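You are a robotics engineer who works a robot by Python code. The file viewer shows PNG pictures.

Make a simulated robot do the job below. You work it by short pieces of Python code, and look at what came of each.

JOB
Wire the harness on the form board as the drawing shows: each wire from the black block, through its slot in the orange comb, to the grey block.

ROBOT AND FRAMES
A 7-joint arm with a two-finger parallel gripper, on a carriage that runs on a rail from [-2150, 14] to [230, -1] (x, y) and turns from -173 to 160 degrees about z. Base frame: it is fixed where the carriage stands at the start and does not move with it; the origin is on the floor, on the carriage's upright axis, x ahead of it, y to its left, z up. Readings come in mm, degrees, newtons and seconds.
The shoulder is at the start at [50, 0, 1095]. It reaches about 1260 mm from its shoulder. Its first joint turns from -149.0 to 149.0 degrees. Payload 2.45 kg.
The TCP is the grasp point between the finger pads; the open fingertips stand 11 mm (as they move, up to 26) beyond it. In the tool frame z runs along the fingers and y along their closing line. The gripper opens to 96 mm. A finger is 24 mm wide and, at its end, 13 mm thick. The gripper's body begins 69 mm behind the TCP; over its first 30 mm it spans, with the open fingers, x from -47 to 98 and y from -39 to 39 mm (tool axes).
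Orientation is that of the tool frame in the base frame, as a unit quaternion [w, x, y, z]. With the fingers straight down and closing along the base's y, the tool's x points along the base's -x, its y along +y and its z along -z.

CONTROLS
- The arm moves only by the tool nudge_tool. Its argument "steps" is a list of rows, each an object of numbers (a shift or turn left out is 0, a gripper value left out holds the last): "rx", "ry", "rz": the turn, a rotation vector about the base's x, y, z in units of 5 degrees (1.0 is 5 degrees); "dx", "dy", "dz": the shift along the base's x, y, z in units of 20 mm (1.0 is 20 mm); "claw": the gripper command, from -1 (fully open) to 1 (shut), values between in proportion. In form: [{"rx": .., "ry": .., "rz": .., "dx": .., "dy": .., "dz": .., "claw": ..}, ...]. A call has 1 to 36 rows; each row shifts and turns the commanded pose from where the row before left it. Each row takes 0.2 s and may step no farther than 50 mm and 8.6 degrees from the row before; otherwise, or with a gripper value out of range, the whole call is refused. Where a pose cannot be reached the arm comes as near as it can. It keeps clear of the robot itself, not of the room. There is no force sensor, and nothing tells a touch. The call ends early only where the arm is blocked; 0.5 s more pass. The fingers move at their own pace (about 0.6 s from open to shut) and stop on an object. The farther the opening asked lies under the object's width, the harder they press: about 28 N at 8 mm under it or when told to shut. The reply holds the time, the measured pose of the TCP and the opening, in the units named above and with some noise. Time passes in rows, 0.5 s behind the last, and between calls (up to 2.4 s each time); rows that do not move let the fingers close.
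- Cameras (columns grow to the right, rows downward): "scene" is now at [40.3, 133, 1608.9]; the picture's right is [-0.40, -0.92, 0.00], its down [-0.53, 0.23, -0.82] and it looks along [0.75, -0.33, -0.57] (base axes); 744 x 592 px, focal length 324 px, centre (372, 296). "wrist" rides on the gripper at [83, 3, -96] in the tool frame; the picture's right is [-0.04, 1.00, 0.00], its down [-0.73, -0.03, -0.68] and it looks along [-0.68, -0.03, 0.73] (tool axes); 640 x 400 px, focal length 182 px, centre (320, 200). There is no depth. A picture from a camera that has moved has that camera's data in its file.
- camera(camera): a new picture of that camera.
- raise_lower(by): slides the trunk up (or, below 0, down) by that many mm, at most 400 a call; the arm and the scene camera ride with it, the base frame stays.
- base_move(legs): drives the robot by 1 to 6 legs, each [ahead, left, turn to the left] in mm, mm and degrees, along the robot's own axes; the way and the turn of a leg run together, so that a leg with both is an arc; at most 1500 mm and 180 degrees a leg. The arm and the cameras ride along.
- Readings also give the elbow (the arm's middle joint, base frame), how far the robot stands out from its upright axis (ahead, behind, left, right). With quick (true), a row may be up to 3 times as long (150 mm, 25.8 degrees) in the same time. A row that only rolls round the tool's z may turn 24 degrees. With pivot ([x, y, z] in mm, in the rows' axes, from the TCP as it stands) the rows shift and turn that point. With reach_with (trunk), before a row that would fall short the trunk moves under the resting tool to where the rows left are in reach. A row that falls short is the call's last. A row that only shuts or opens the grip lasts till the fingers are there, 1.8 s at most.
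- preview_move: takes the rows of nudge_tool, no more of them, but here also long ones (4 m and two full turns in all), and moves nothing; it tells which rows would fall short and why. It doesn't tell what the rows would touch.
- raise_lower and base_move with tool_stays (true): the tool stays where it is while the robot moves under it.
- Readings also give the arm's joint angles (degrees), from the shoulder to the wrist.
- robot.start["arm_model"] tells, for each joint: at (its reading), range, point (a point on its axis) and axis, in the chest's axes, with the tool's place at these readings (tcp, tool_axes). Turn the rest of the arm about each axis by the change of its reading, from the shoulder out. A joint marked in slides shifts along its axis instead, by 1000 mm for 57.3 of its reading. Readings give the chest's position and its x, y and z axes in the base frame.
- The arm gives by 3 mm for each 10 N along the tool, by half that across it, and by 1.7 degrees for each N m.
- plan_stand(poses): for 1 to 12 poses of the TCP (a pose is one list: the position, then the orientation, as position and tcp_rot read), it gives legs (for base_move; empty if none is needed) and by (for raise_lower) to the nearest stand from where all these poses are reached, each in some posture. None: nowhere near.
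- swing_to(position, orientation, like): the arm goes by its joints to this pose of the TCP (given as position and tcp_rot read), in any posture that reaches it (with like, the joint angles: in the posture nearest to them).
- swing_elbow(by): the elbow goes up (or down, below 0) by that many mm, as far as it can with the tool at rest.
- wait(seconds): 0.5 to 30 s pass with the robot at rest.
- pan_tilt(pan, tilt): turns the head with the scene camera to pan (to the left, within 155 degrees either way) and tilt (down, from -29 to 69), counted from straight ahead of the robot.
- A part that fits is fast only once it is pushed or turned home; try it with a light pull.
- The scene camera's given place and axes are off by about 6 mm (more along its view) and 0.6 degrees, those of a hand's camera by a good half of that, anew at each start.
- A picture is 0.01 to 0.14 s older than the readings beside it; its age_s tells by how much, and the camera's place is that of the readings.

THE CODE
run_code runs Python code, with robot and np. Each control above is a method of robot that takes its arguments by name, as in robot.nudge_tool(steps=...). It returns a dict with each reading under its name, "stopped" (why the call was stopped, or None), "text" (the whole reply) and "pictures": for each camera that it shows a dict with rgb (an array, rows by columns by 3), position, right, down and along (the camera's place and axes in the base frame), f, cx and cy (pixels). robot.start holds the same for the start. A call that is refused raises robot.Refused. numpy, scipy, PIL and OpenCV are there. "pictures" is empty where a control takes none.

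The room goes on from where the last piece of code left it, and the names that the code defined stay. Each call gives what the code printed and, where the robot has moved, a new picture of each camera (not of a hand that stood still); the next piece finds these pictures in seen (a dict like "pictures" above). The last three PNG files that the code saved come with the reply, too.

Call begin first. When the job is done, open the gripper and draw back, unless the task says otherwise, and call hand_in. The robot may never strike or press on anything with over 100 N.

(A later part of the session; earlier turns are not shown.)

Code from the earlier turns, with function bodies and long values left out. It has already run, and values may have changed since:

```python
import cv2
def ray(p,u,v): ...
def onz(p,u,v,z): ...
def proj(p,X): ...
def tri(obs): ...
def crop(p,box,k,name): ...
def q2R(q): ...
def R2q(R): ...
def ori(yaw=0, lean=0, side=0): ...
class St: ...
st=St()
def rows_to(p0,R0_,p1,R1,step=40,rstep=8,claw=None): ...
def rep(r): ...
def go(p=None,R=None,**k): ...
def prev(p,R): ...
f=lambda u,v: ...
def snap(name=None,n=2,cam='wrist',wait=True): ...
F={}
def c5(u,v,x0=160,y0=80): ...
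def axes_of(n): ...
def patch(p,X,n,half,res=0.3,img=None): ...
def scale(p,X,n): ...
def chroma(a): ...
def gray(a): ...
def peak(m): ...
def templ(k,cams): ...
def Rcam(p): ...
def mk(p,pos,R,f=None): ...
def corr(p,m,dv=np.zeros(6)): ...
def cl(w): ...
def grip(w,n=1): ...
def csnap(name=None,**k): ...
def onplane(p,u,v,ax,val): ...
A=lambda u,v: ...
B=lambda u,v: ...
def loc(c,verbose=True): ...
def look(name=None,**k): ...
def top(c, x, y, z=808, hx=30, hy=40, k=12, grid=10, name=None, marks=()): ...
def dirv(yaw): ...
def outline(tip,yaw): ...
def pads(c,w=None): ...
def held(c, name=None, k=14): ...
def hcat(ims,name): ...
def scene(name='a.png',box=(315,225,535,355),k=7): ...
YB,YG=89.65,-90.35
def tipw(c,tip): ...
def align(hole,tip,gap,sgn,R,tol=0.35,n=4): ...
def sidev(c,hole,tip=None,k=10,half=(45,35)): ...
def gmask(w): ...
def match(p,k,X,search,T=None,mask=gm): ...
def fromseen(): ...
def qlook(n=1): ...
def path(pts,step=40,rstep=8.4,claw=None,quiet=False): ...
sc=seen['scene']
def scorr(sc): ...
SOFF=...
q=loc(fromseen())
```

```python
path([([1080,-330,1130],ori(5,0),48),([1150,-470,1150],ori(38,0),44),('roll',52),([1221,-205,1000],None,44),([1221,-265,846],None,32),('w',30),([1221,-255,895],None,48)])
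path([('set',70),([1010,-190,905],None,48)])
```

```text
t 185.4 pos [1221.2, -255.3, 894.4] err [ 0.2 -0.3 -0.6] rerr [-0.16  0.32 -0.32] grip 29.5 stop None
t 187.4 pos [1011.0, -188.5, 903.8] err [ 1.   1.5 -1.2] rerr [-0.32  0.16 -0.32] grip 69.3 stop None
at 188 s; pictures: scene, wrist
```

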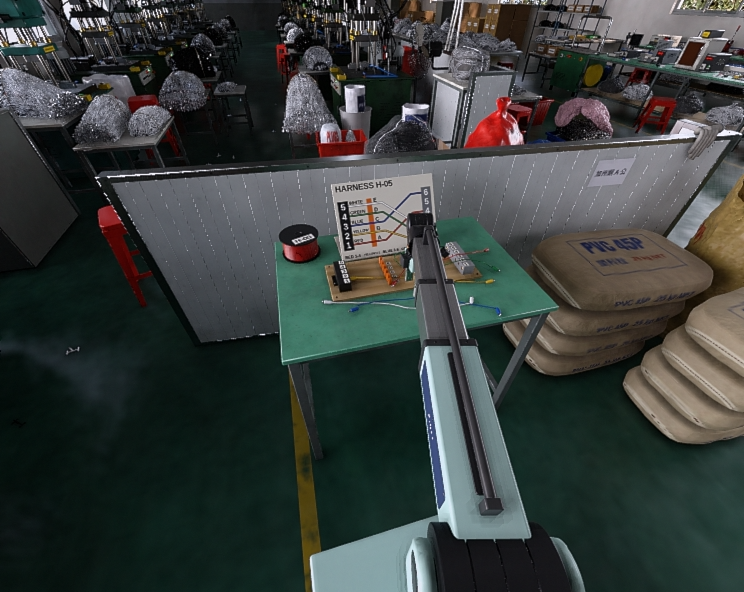

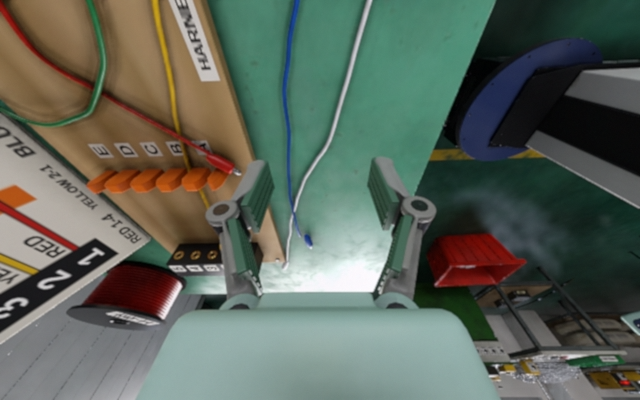

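```python
q=loc(fromseen())
top(q,1080,-80,z=806,hx=230,hy=220,k=3,grid=50,name='a.png'); top(scorr(seen['scene']),1060,-260,z=806,hx=280,hy=420,k=2,grid=50,name='b.png');
```

```text
loc 4 ['LC', 'LD', 'LE', 'H1'] d [-0.52 -0.72  0.23 -0.01 -0.01  0.01] maxres 0.05
 true tcp [1011.41 -188.59  904.54] true-cmd [ 1.41  1.41 -0.46] [-0.14  0.28 -0.39] read-cmd [ 1.   1.5 -1.2]
top: x=1310-v/3, y=140-u/3
top: x=1340-v/2, y=160-u/2
at 188 s; pictures: a.png, b.png
```

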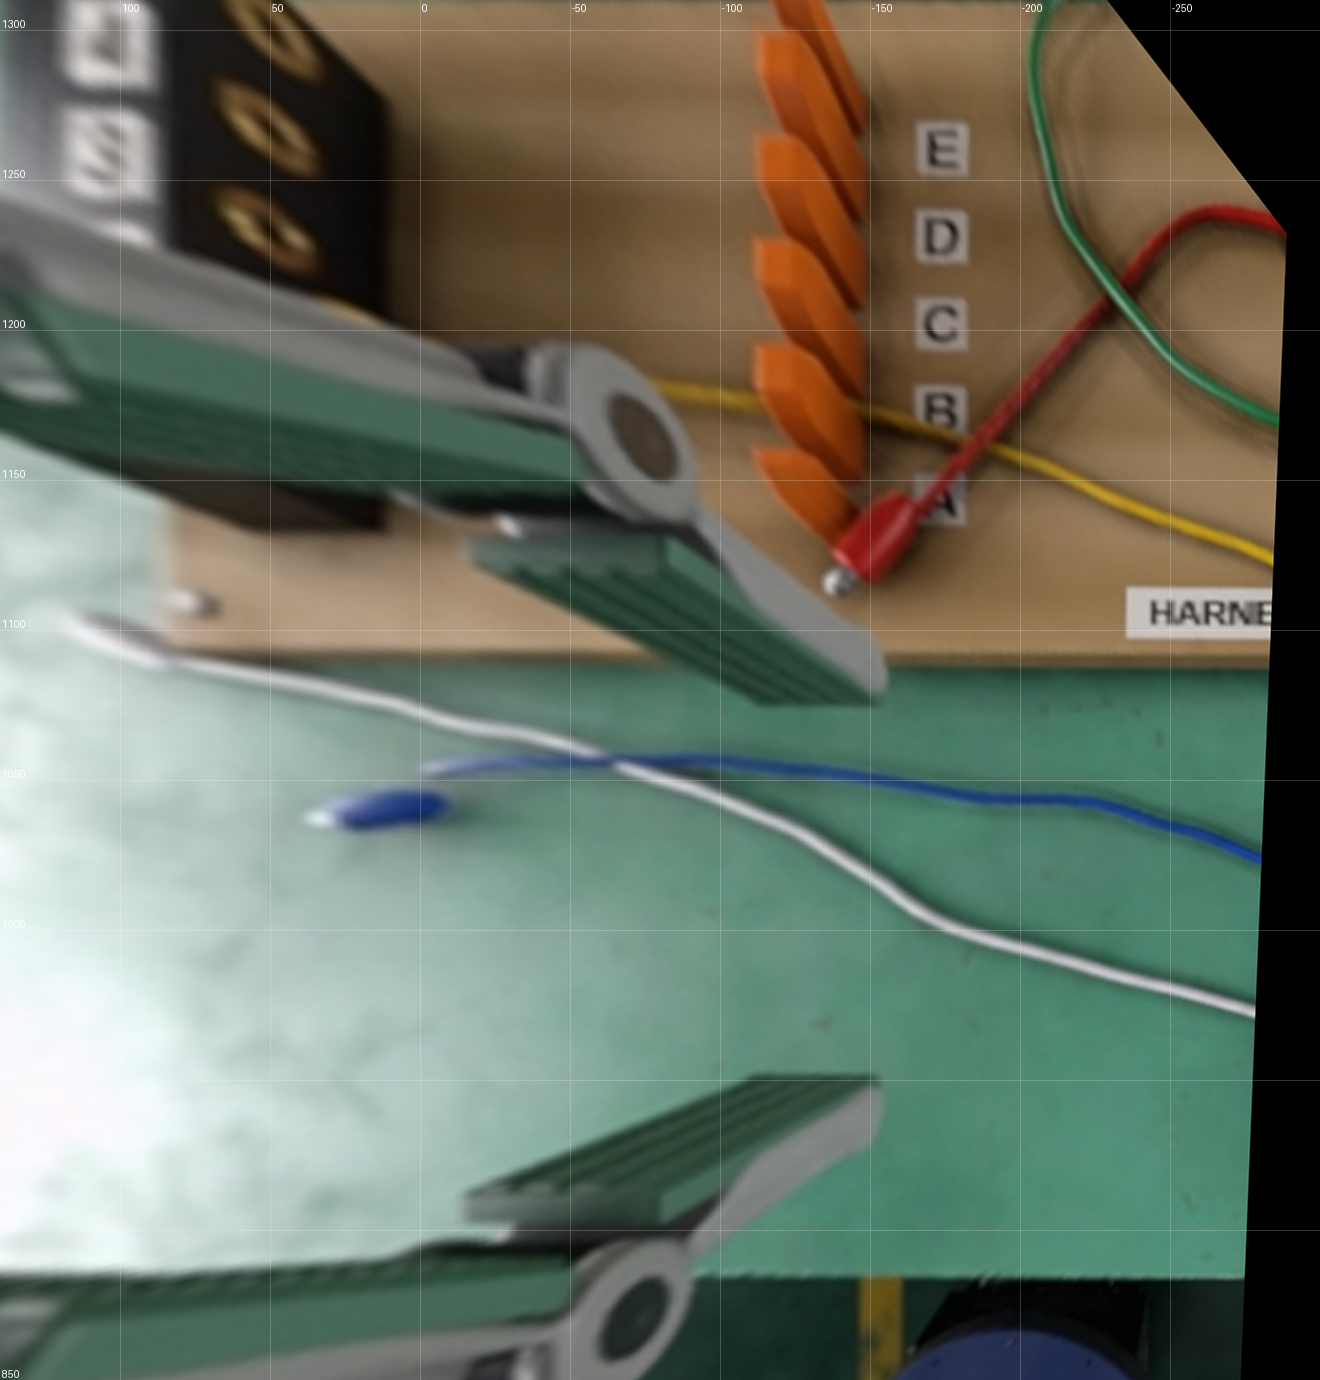

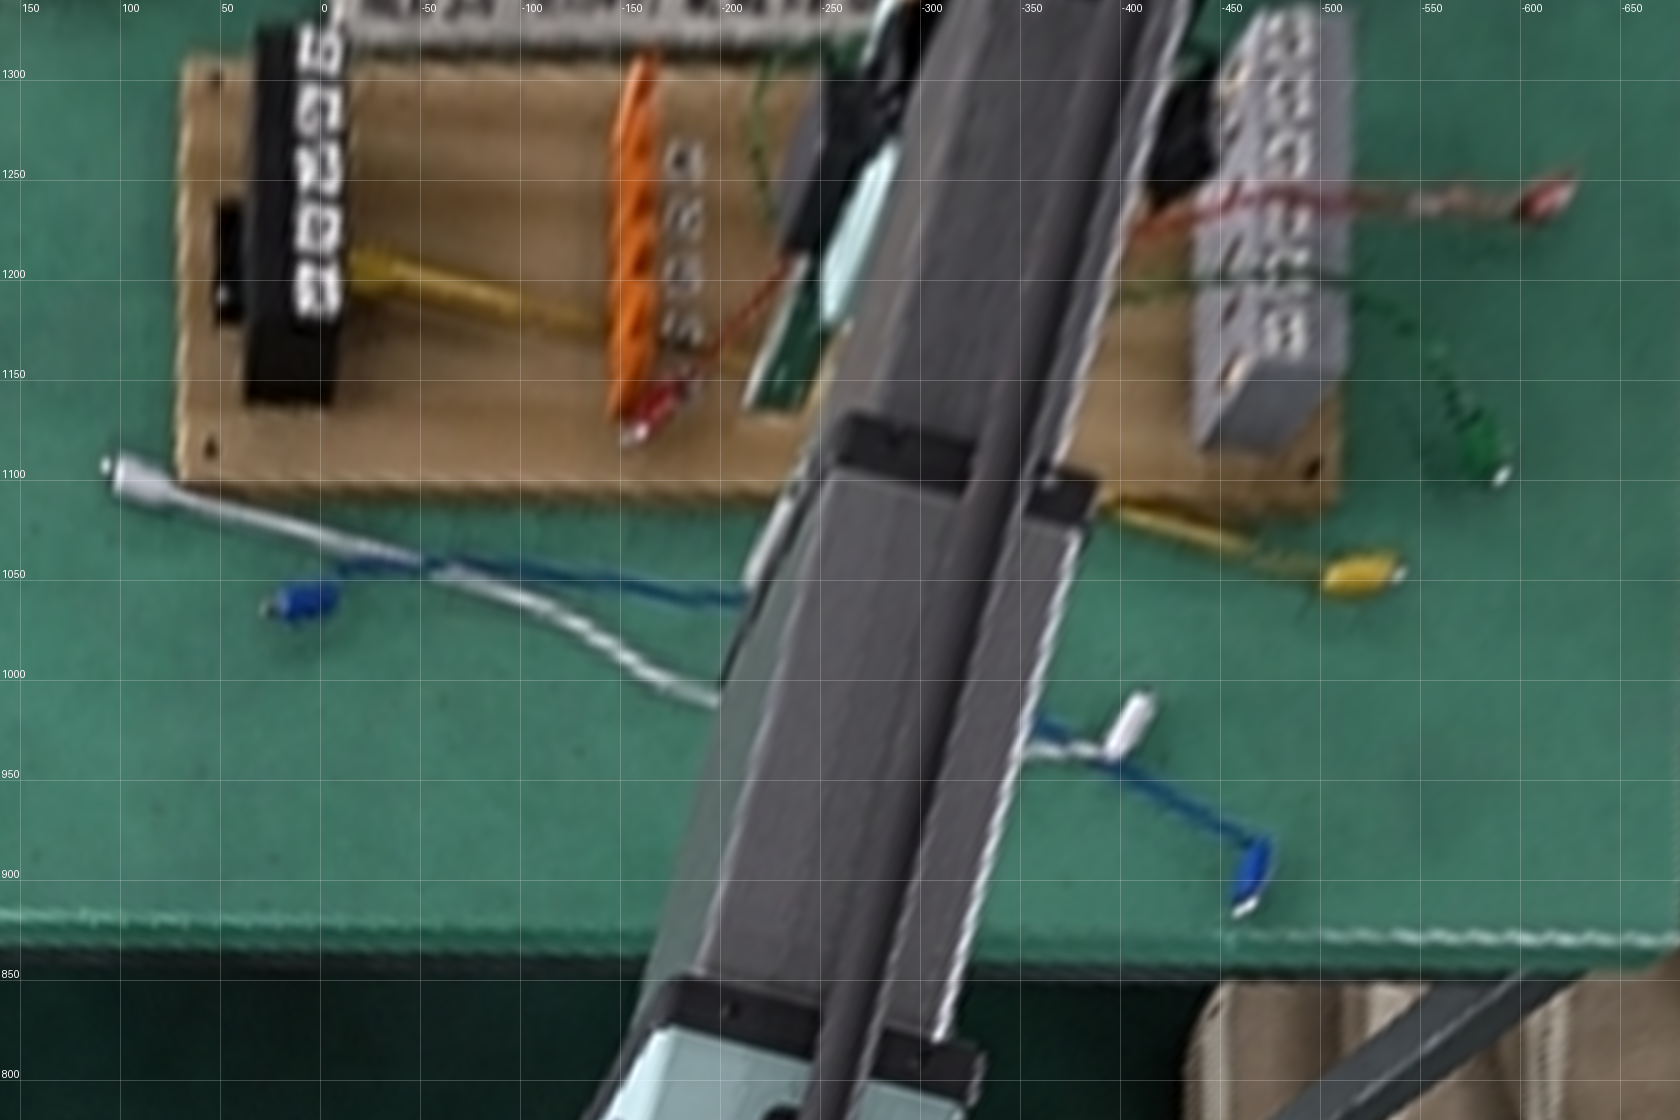

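```python
path([('set',62),([1035,6,870],ori(93,0),48),([1035,6,829.5],None,20),('hold',1),('w',0),('hold',1)])
```

```text
t 194.1 pos [1034.8, 7.1, 827.2] err [-0.2  1.1 -2.3] rerr [-0.   -0.   -0.08] grip 0.0 stop None
at 195 s; pictures: scene, wrist
```

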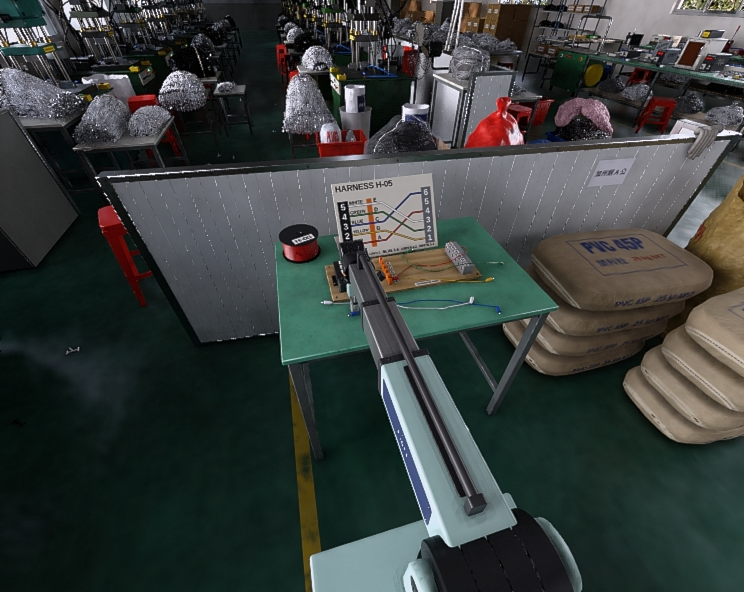

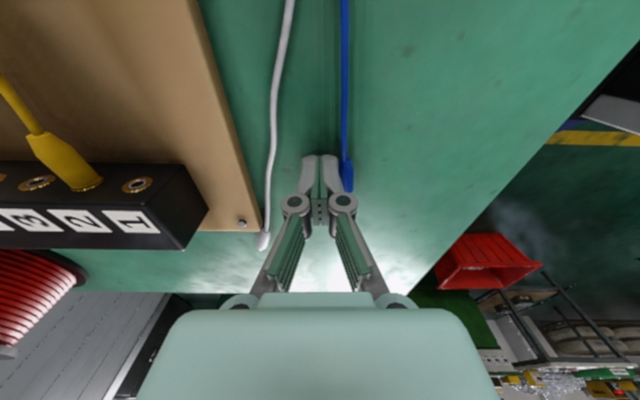

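```python
def vis(q,extra=()):
    hcat([held(q),crop(q,(270,125,370,225),8.4,'a.png'),*extra],'a.png')
def smap(name='b.png'): top(scorr(seen['scene']),1110,-260,z=806,hx=300,hy=420,k=1.8,grid=50,name=name)
q=loc(fromseen()); vis(q); smap()
```

```text
loc 4 ['bh1', 'bl1', 'bl2', 'bl3'] d [ 0.11 -0.35 -0.01  0.01  0.13 -0.06] maxres 0.40
 true tcp [1036.16    8.11  828.03] true-cmd [ 1.16  2.11 -1.47] [ 0.    0.11 -0.24] read-cmd [-0.2  1.1 -2.3]
top: x=1410-v/1.8, y=160-u/1.8
at 195 s; pictures: a.png, b.png
```

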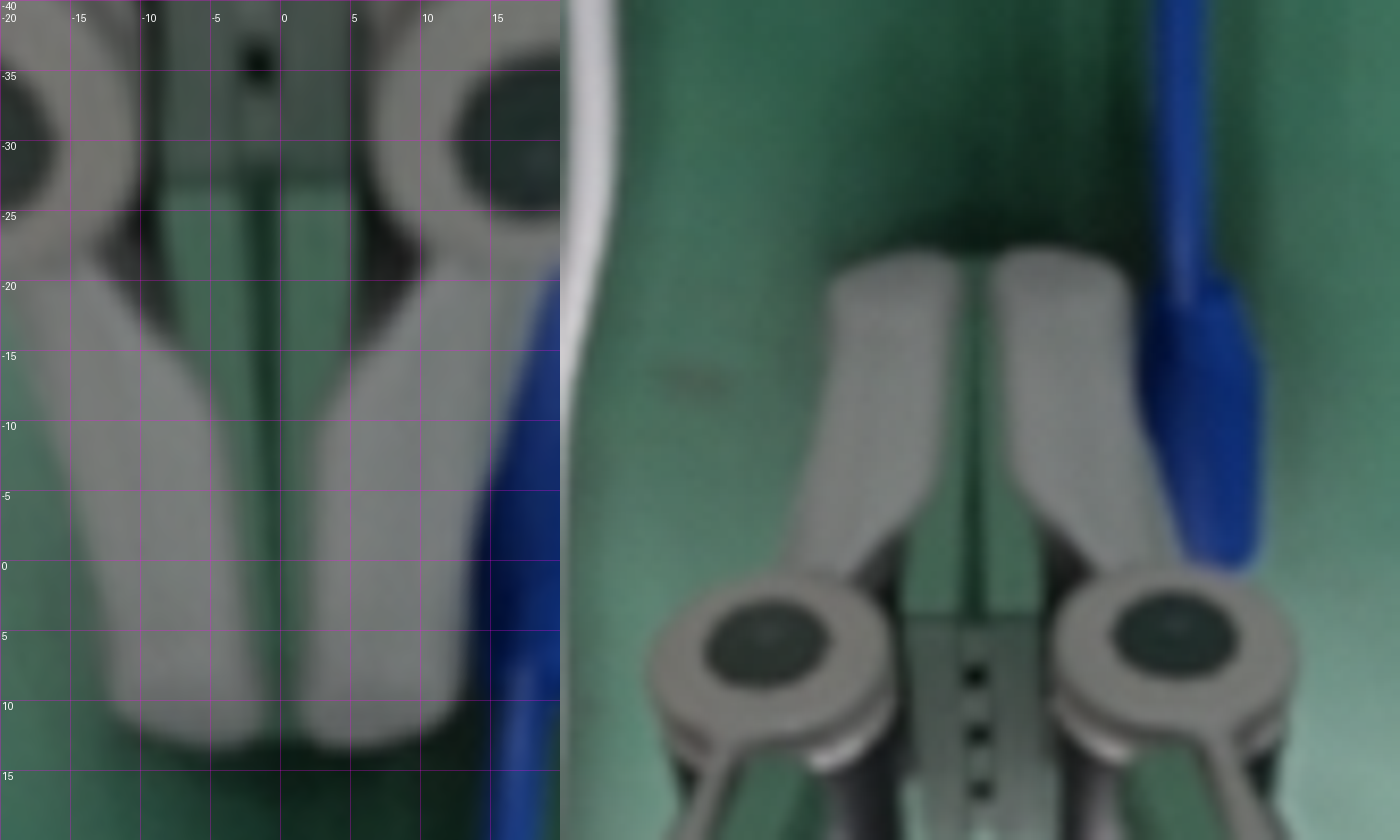

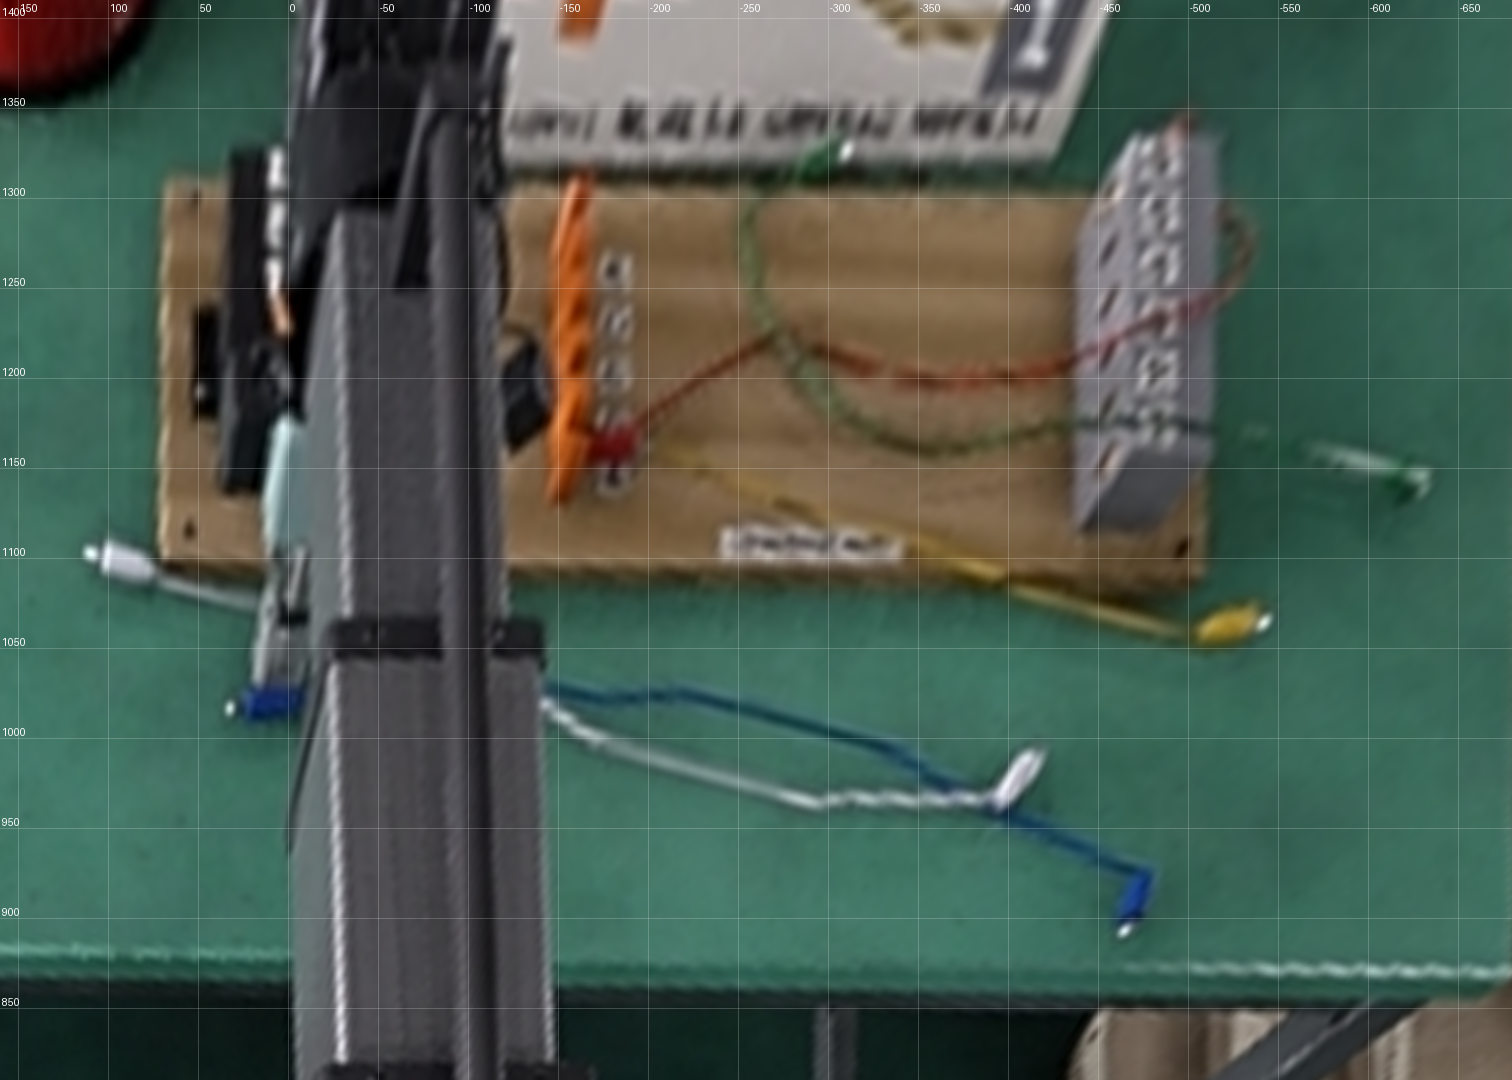

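```python
def catch(x,y,yaw,zs=801.5,w=84,dz=0):
    z=zs+28+dz
    return [('set',w),([x,y,z+16],ori(yaw,0),48),('hold',1),([x,y,z-6],None,24),('hold',1),('set',0),([x,y,z],None,3.5),('w',0),('hold',1)]
st.p=st.p+[0.5,1,-1]
path([(st.p+[0,0,20],None,25),('hold',1),('set',84),('hold',1)]+catch(1024,9,90))
```

```text
t 200.7 pos [1023.3, 8.0, 828.9] err [-0.7 -1.  -0.6] rerr [-0.16  0.    0.16] grip 12.1 stop None
at 201 s; pictures: scene, wrist
```

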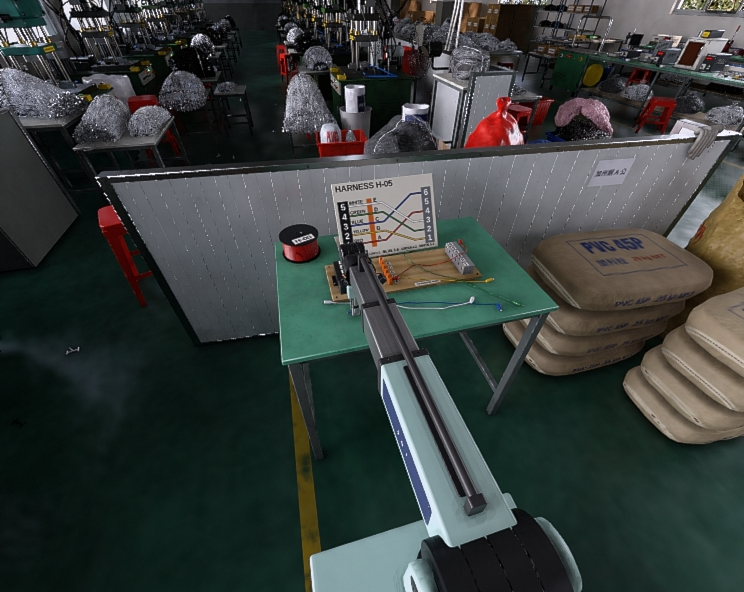

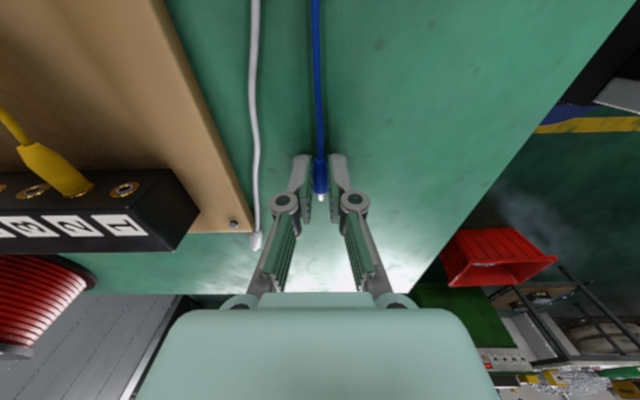

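```python
q=loc(fromseen()); vis(q); smap()
```

```text
loc 3 ['bl1', 'bl2', 'bl3'] d [ 1.15  0.09  0.36  0.01  0.04 -0.06] maxres 0.39
 true tcp [1024.95    9.2   829.22] true-cmd [ 0.95  0.2  -0.28] [-0.05  0.04 -0.16] read-cmd [-0.7 -1.  -0.6]
top: x=1410-v/1.8, y=160-u/1.8
at 201 s; pictures: a.png, b.png
```

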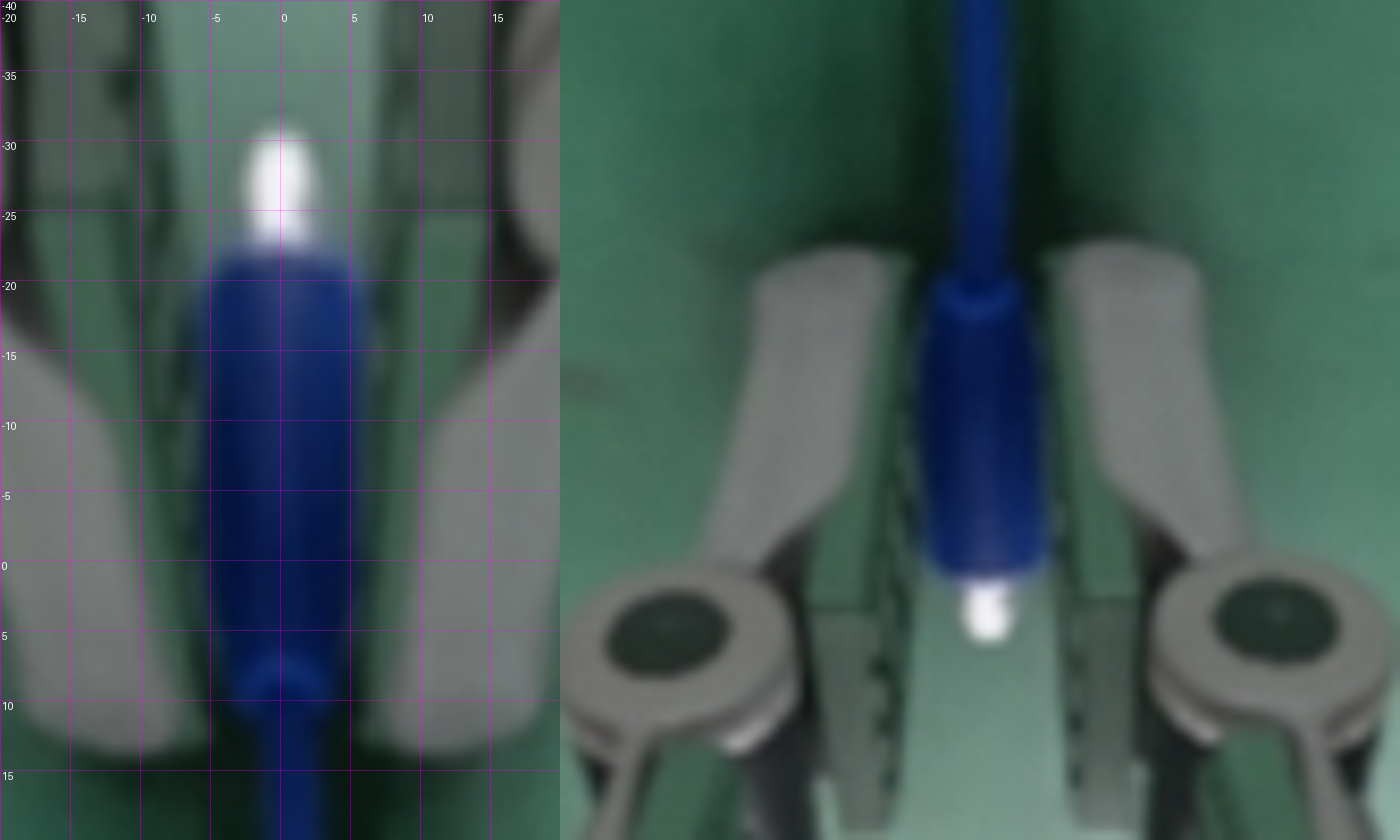

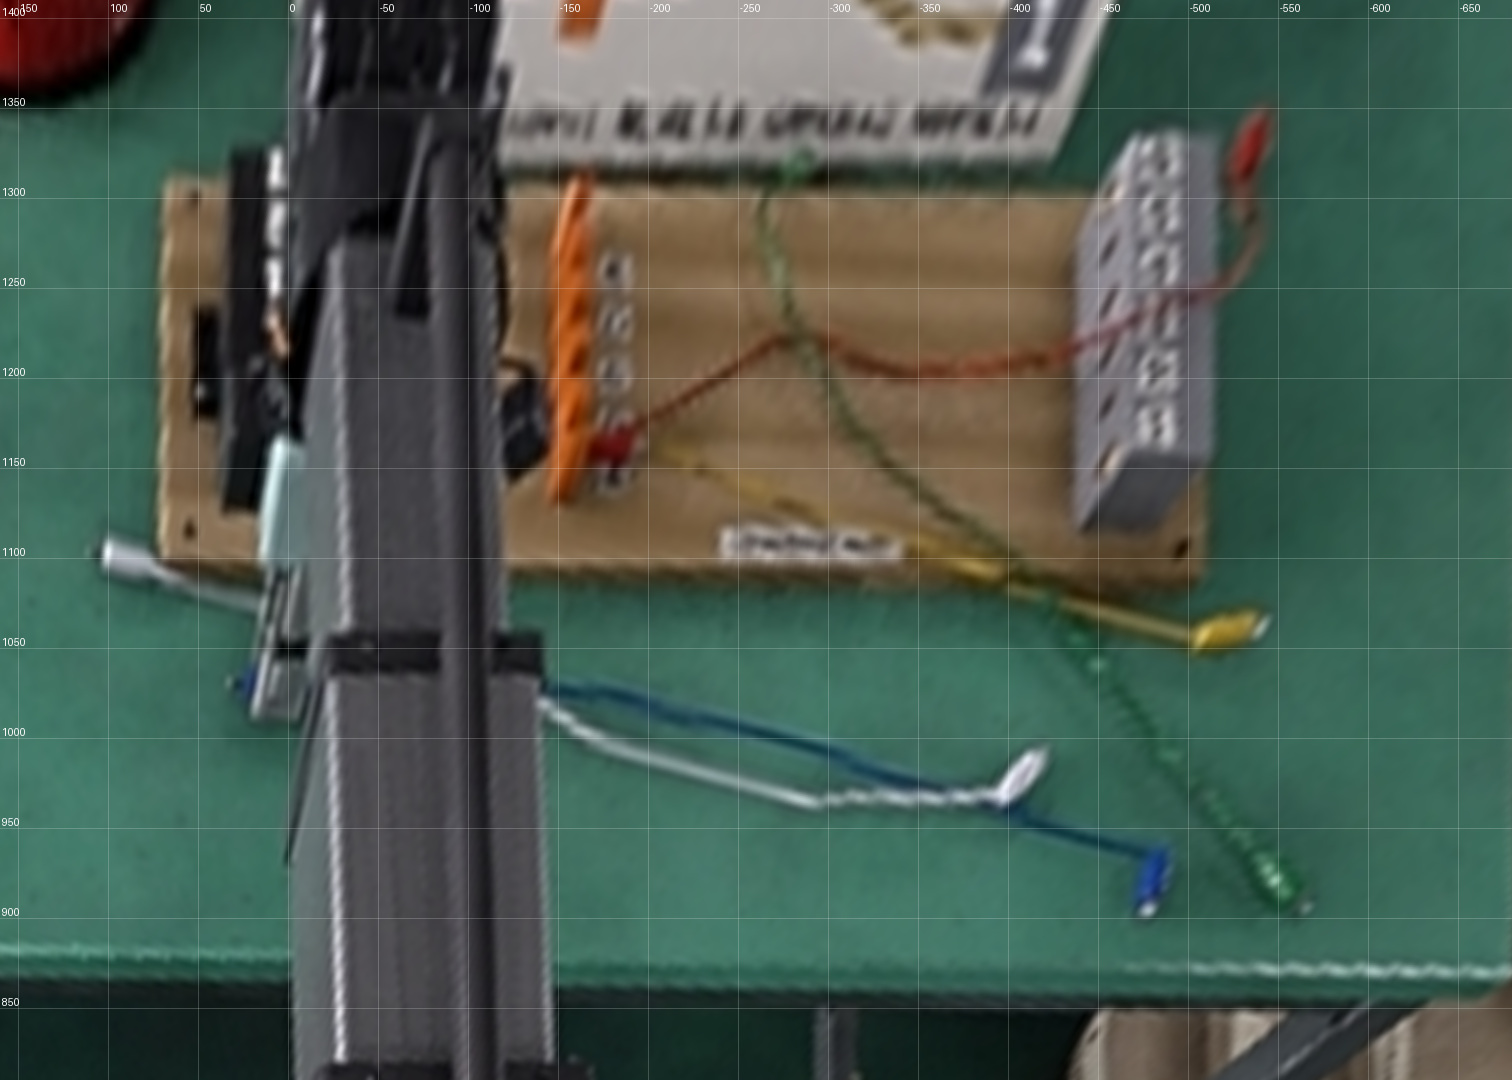

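```python
def slip(a,b):
    # shift of the plug's tail in the wrist picture, in mm along the plug
    f=lambda c:cv2.resize(c['rgb'][144:186,314:326].astype(np.float32),None,fx=1,fy=8,interpolation=cv2.INTER_CUBIC)
    A,B=f(a),f(b); m_=cv2.matchTemplate(B,A[48:-110],cv2.TM_CCOEFF_NORMED)[:,0]
    return (48-m_.argmax())/8*0.85, float(m_.max())
def push(hole,tip,sgn,log,over=14.5):
    H=F[hole][0]
    for i in range(3):
        q=qlook(); log.append(q); e=H+[0,-sgn*5,0]-tipw(q,tip); print('  tip err',e)
        if q['nf']<2: raise RuntimeError('no features')
        if np.abs(e[[0,2]]).max()<1.6 and abs(e[1])<3: break
        path([(st.p+e,None,4)],quiet=True)
    else: raise RuntimeError('not aligned')
    q0=q; p0=st.p+e
    path([(p0,None,4),(p0+[0,sgn*(5+over),0],None,4)],quiet=True)
    for i in range(2):
        q=qlook(); log.append(q); d=sgn*(tipw(q,tip)-H)[1]; sl=slip(q0,q); print('  depth',d,'slip',sl,'lat',H-tipw(q,tip))
        if d>9.9 or d<4 or i==1: break
        path([(st.p+[0,sgn*3,0],None,3)],quiet=True)
    if d-max(sl[0],0)<9.3: raise RuntimeError('not home')
    ph=np.array([st.p[0],p0[1]+sgn*(5+d-0.3),st.p[2]])
    path([(ph,None,4),(ph+[0,-sgn*2.2,0],None,4)],quiet=True)
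    q=qlook(); log.append(q); d2=sgn*(tipw(q,tip)-H)[1]; print('  depth under pull',d2)
    if d2<d-1.4: raise RuntimeError('came out')
    return ph
def showlog(log,hole,tip,name='c.png'):
    hcat([sidev(c_,hole,tip,k=6,half=(40,45)) for c_ in log],name)
tip=np.array([-30.7,0.0,21.5]); R=ori(YB); off=np.array([1.0,0.3,0.0])
P=F['bh3'][0]-R.apply(tip)+[0,-5.5,0]-off
log=[]
try:
    path([(st.p+[0,0,30],None,30),([1080,0,925],R,48),([P[0],P[1]-2,915],R,45),(P+[0,-1,14],R,42),(P,R,14)])
    ph=push('bh3',tip,1,log)
    path([(ph,None,4),('w',18),(ph+[0,0,30],None,15),([1150,-130,950],ori(60,0),48),([1100,-260,985],ori(0,-12),48)])
finally:
    showlog(log,'bh3',tip)
```

```text
t 206.8 pos [1193.8, -40.2, 859.3] err [-0.6  -1.33  1.05] rerr [ 0.    0.   -0.14] grip 12.1 stop None
 loc 3 ['bh3', 'bl1', 'bl3'] d [ 0.12  0.06 -0.28 -0.01  0.02 -0.04] maxres 0.40
 true tcp [1195.46  -39.58  858.48] true-cmd [ 1.06 -0.71  0.23] [-0.12  0.05 -0.19] read-cmd [-0.6  -1.33  1.05]
  tip err [-0.15  1.55 -0.17]
 loc 2 ['bl1', 'bl5'] d [-0.23 -0.11 -0.96 -0.03  0.    0.02] maxres 0.01
 true tcp [1195.45  -23.43  857.6 ] true-cmd [ 1.2  -5.61 -0.48] [-0.69 -0.14 -0.34] read-cmd [ 0.45 -6.18 -0.68]
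  depth 9.380900670677798 slip (np.float64(-0.10625), 0.9849367141723633) lat [-0.29 -9.38  1.02]
 loc 2 ['bl1', 'bl5'] d [-0.63  1.01 -0.29  0.01  0.05  0.01] maxres 0.01
 true tcp [1195.65  -19.61  857.41] true-cmd [ 1.4  -4.79 -0.67] [-0.51 -0.07 -0.22] read-cmd [ 0.75 -5.38 -0.28]
  depth 13.264583267396317 slip (np.float64(0.0), 0.9806933999061584) lat [ -0.4  -13.26   1.11]
 loc 2 ['bl1', 'bl5'] d [-0.4   0.04 -0.26 -0.01 -0.    0.03] maxres 0.01
 true tcp [1195.63  -19.79  857.18] true-cmd [ 1.38  1.77 -0.9 ] [ 0.06 -0.1  -0.15] read-cmd [ 0.75  1.16 -0.48]
  depth under pull 13.3082099069912
t 218.1 pos [1098.2, -260.6, 985.3] err [-1.8 -0.6  0.3] rerr [ 0.07  0.17 -0.47] grip 18.3 stop None
at 219 s; pictures: scene, wrist, c.png
```

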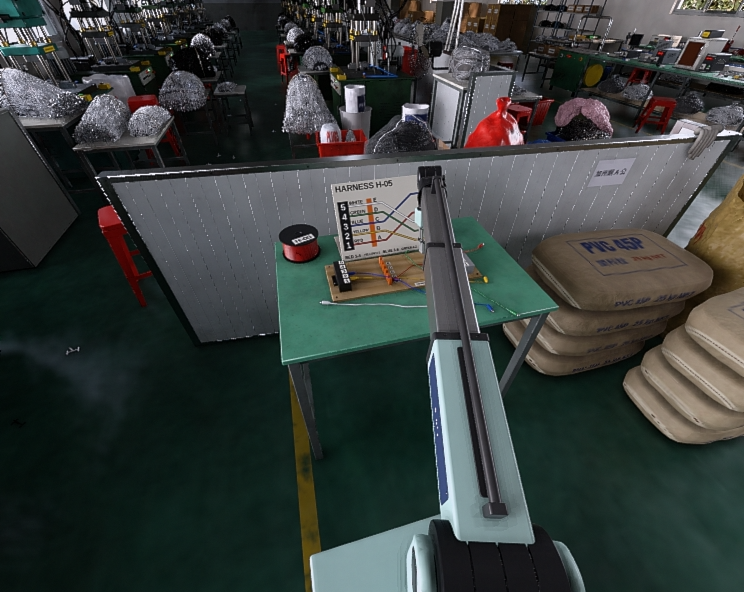

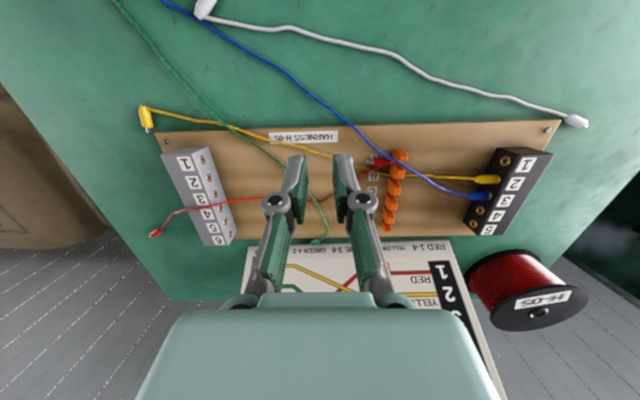

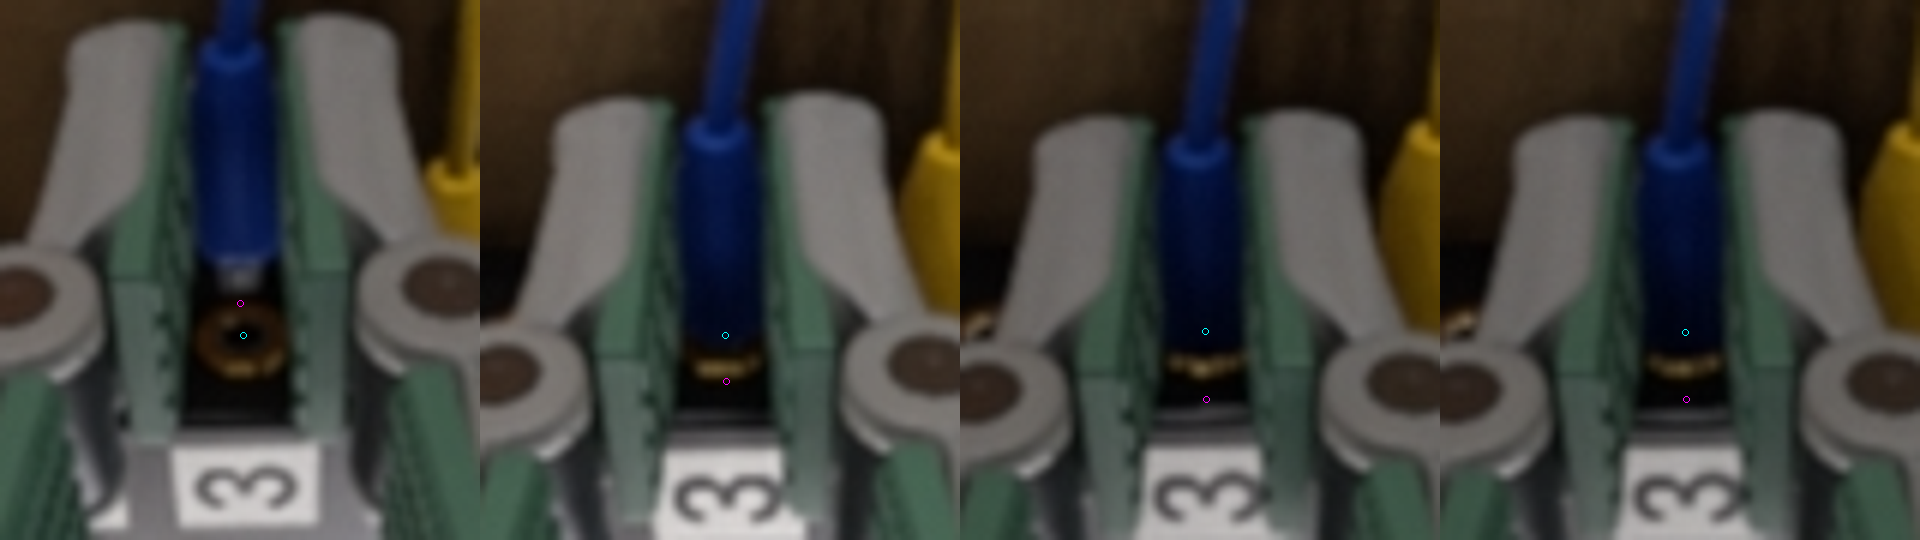

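```python
q=loc(fromseen()); top(q,1130,-260,z=812,hx=240,hy=400,k=2.2,grid=50,name='a.png'); smap()
```

```text
loc 12 ['bl1', 'bl2', 'bl3', 'bl4', 'bl5', 'gl1', 'gl2', 'gl3', 'gl4', 'gl5', 'gl6', 'H1'] d [-1.16  0.51 -0.79  0.02  0.08  0.09] maxres 0.11
 true tcp [1099.29 -260.43  985.3 ] true-cmd [-0.71 -0.43  0.3 ] [-0.02  0.14 -0.41] read-cmd [-1.8 -0.6  0.3]
top: x=1370-v/2.2, y=140-u/2.2
top: x=1410-v/1.8, y=160-u/1.8
at 219 s; pictures: a.png, b.png
```

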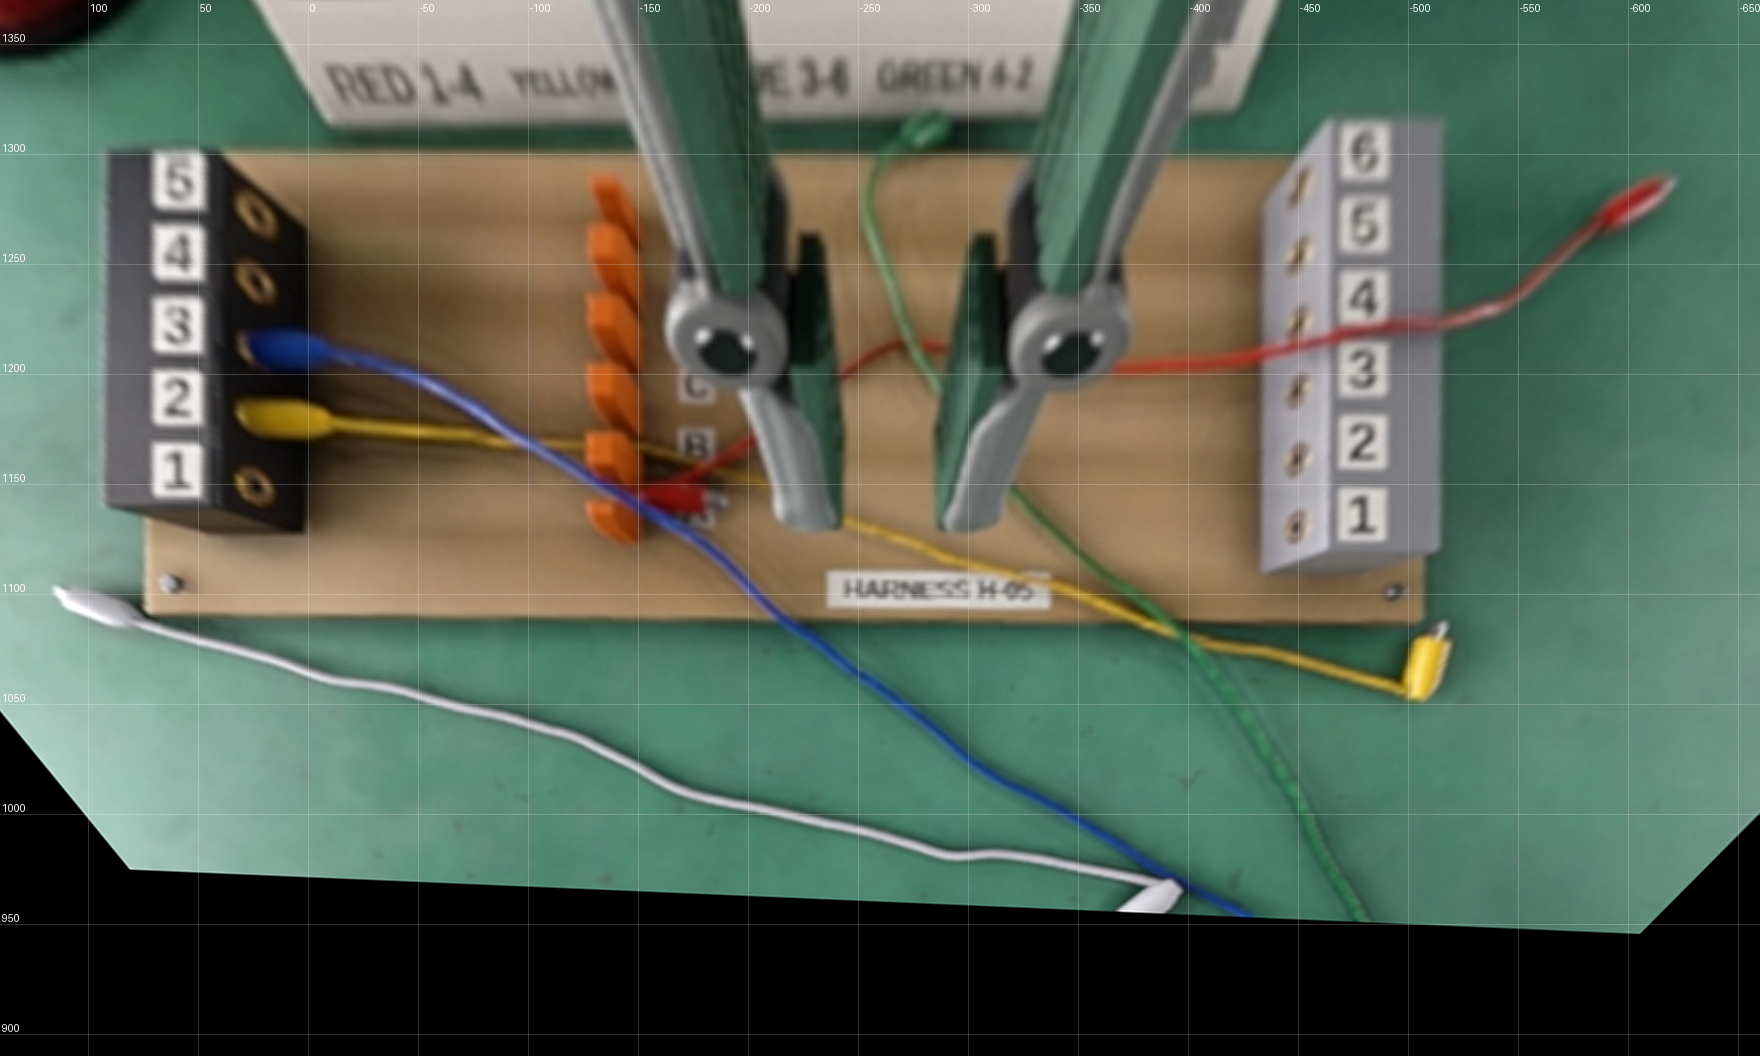

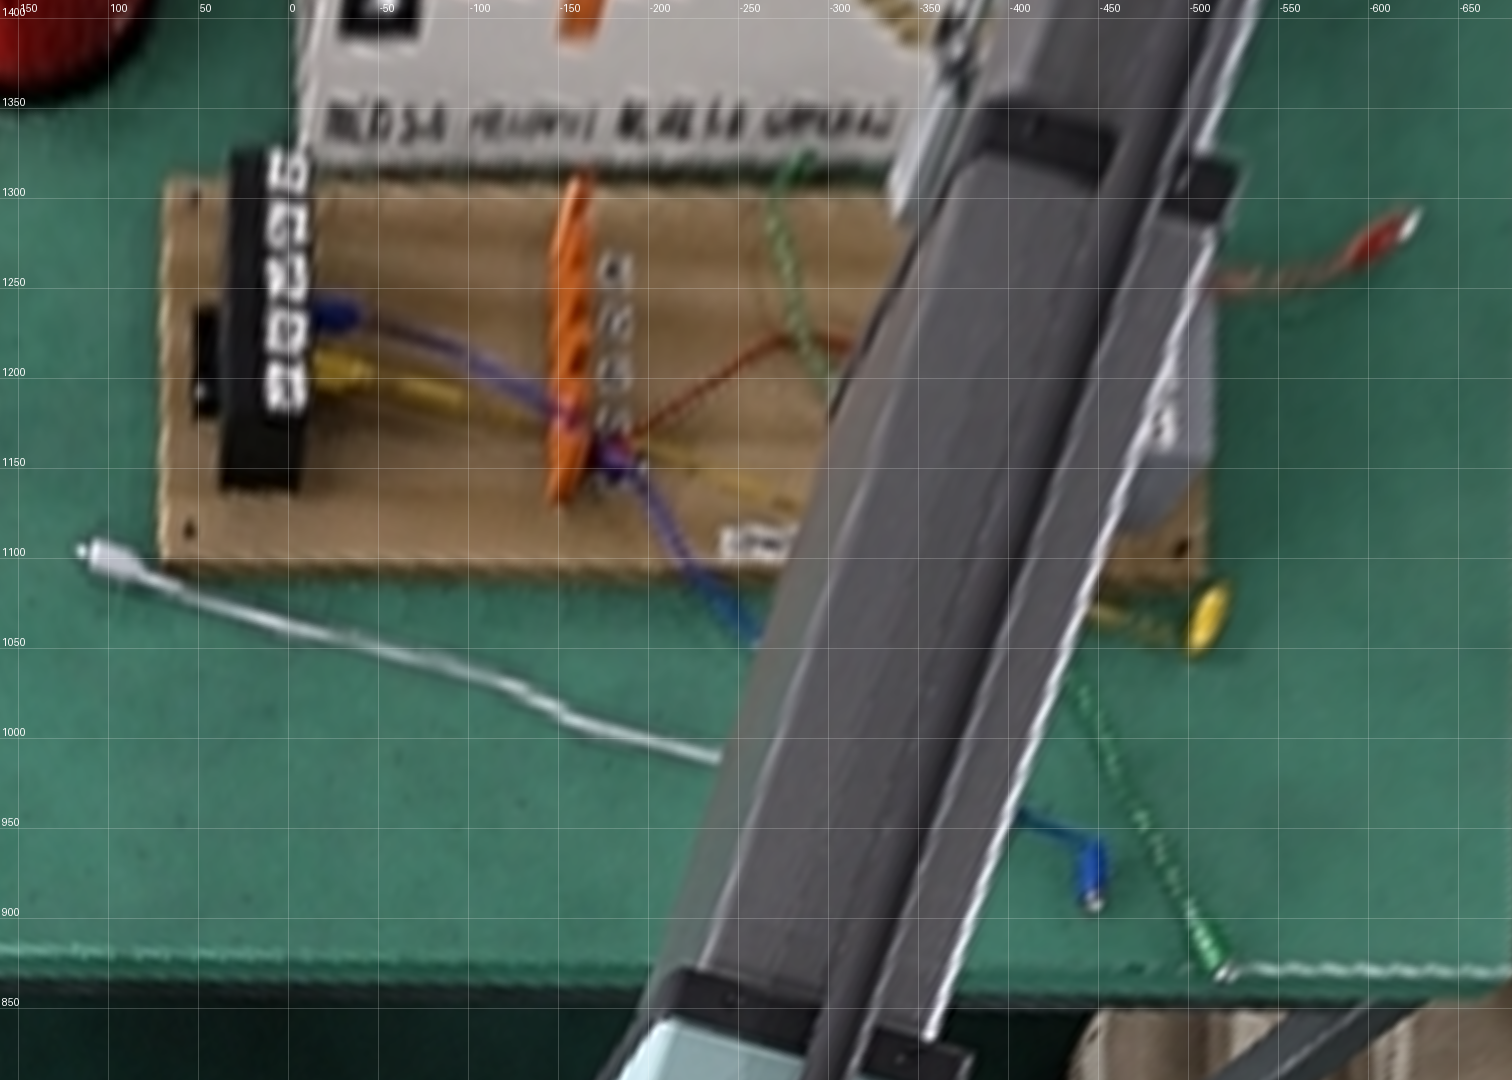

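```python
path([('set',84),([960,-440,950],ori(-42,0),48),('roll',-108),([925,-490,890],None,45)])
```

```text
t 225.0 pos [924.4, -492.6, 890.7] err [-0.6 -2.6  0.7] rerr [ 0.23 -0.41  0.02] grip 84.3 stop None
at 225 s; pictures: scene, wrist
```

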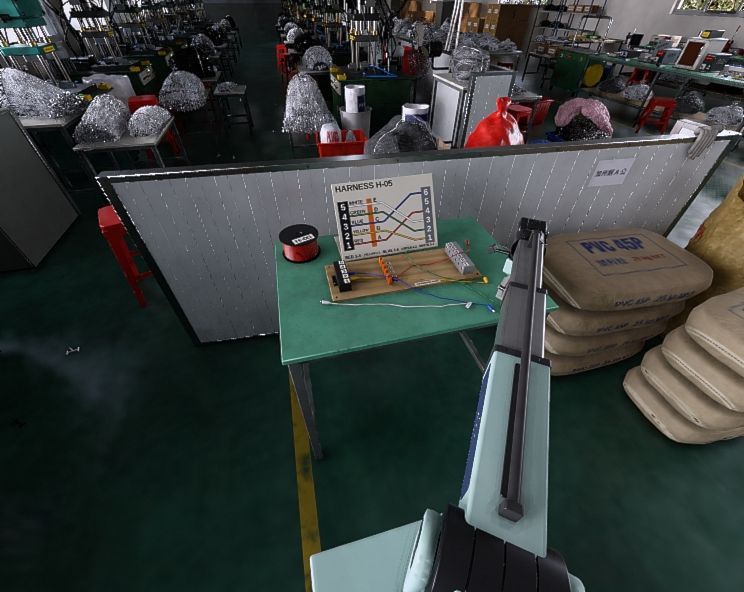

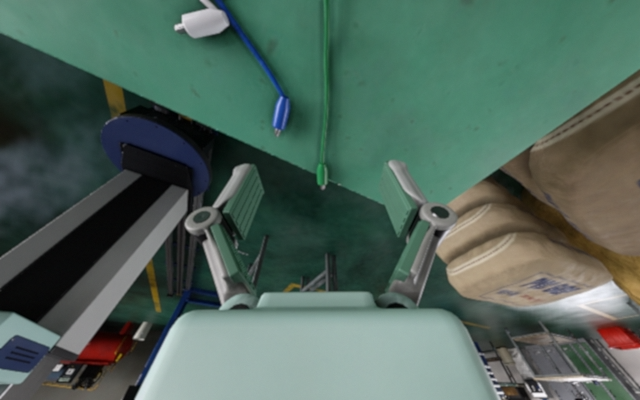

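```python
q=loc(fromseen()); top(q,920,-490,z=807.5,hx=90,hy=110,k=6,grid=20,name='a.png'); smap()
```

```text
loc: no features
 true tcp [ 925.19 -490.65  890.55] true-cmd [ 0.19 -0.65  0.55] [ 0.13 -0.23 -0.07] read-cmd [-0.6 -2.6  0.7]
top: x=1010-v/6, y=-380-u/6
top: x=1410-v/1.8, y=160-u/1.8
at 225 s; pictures: a.png, b.png
```

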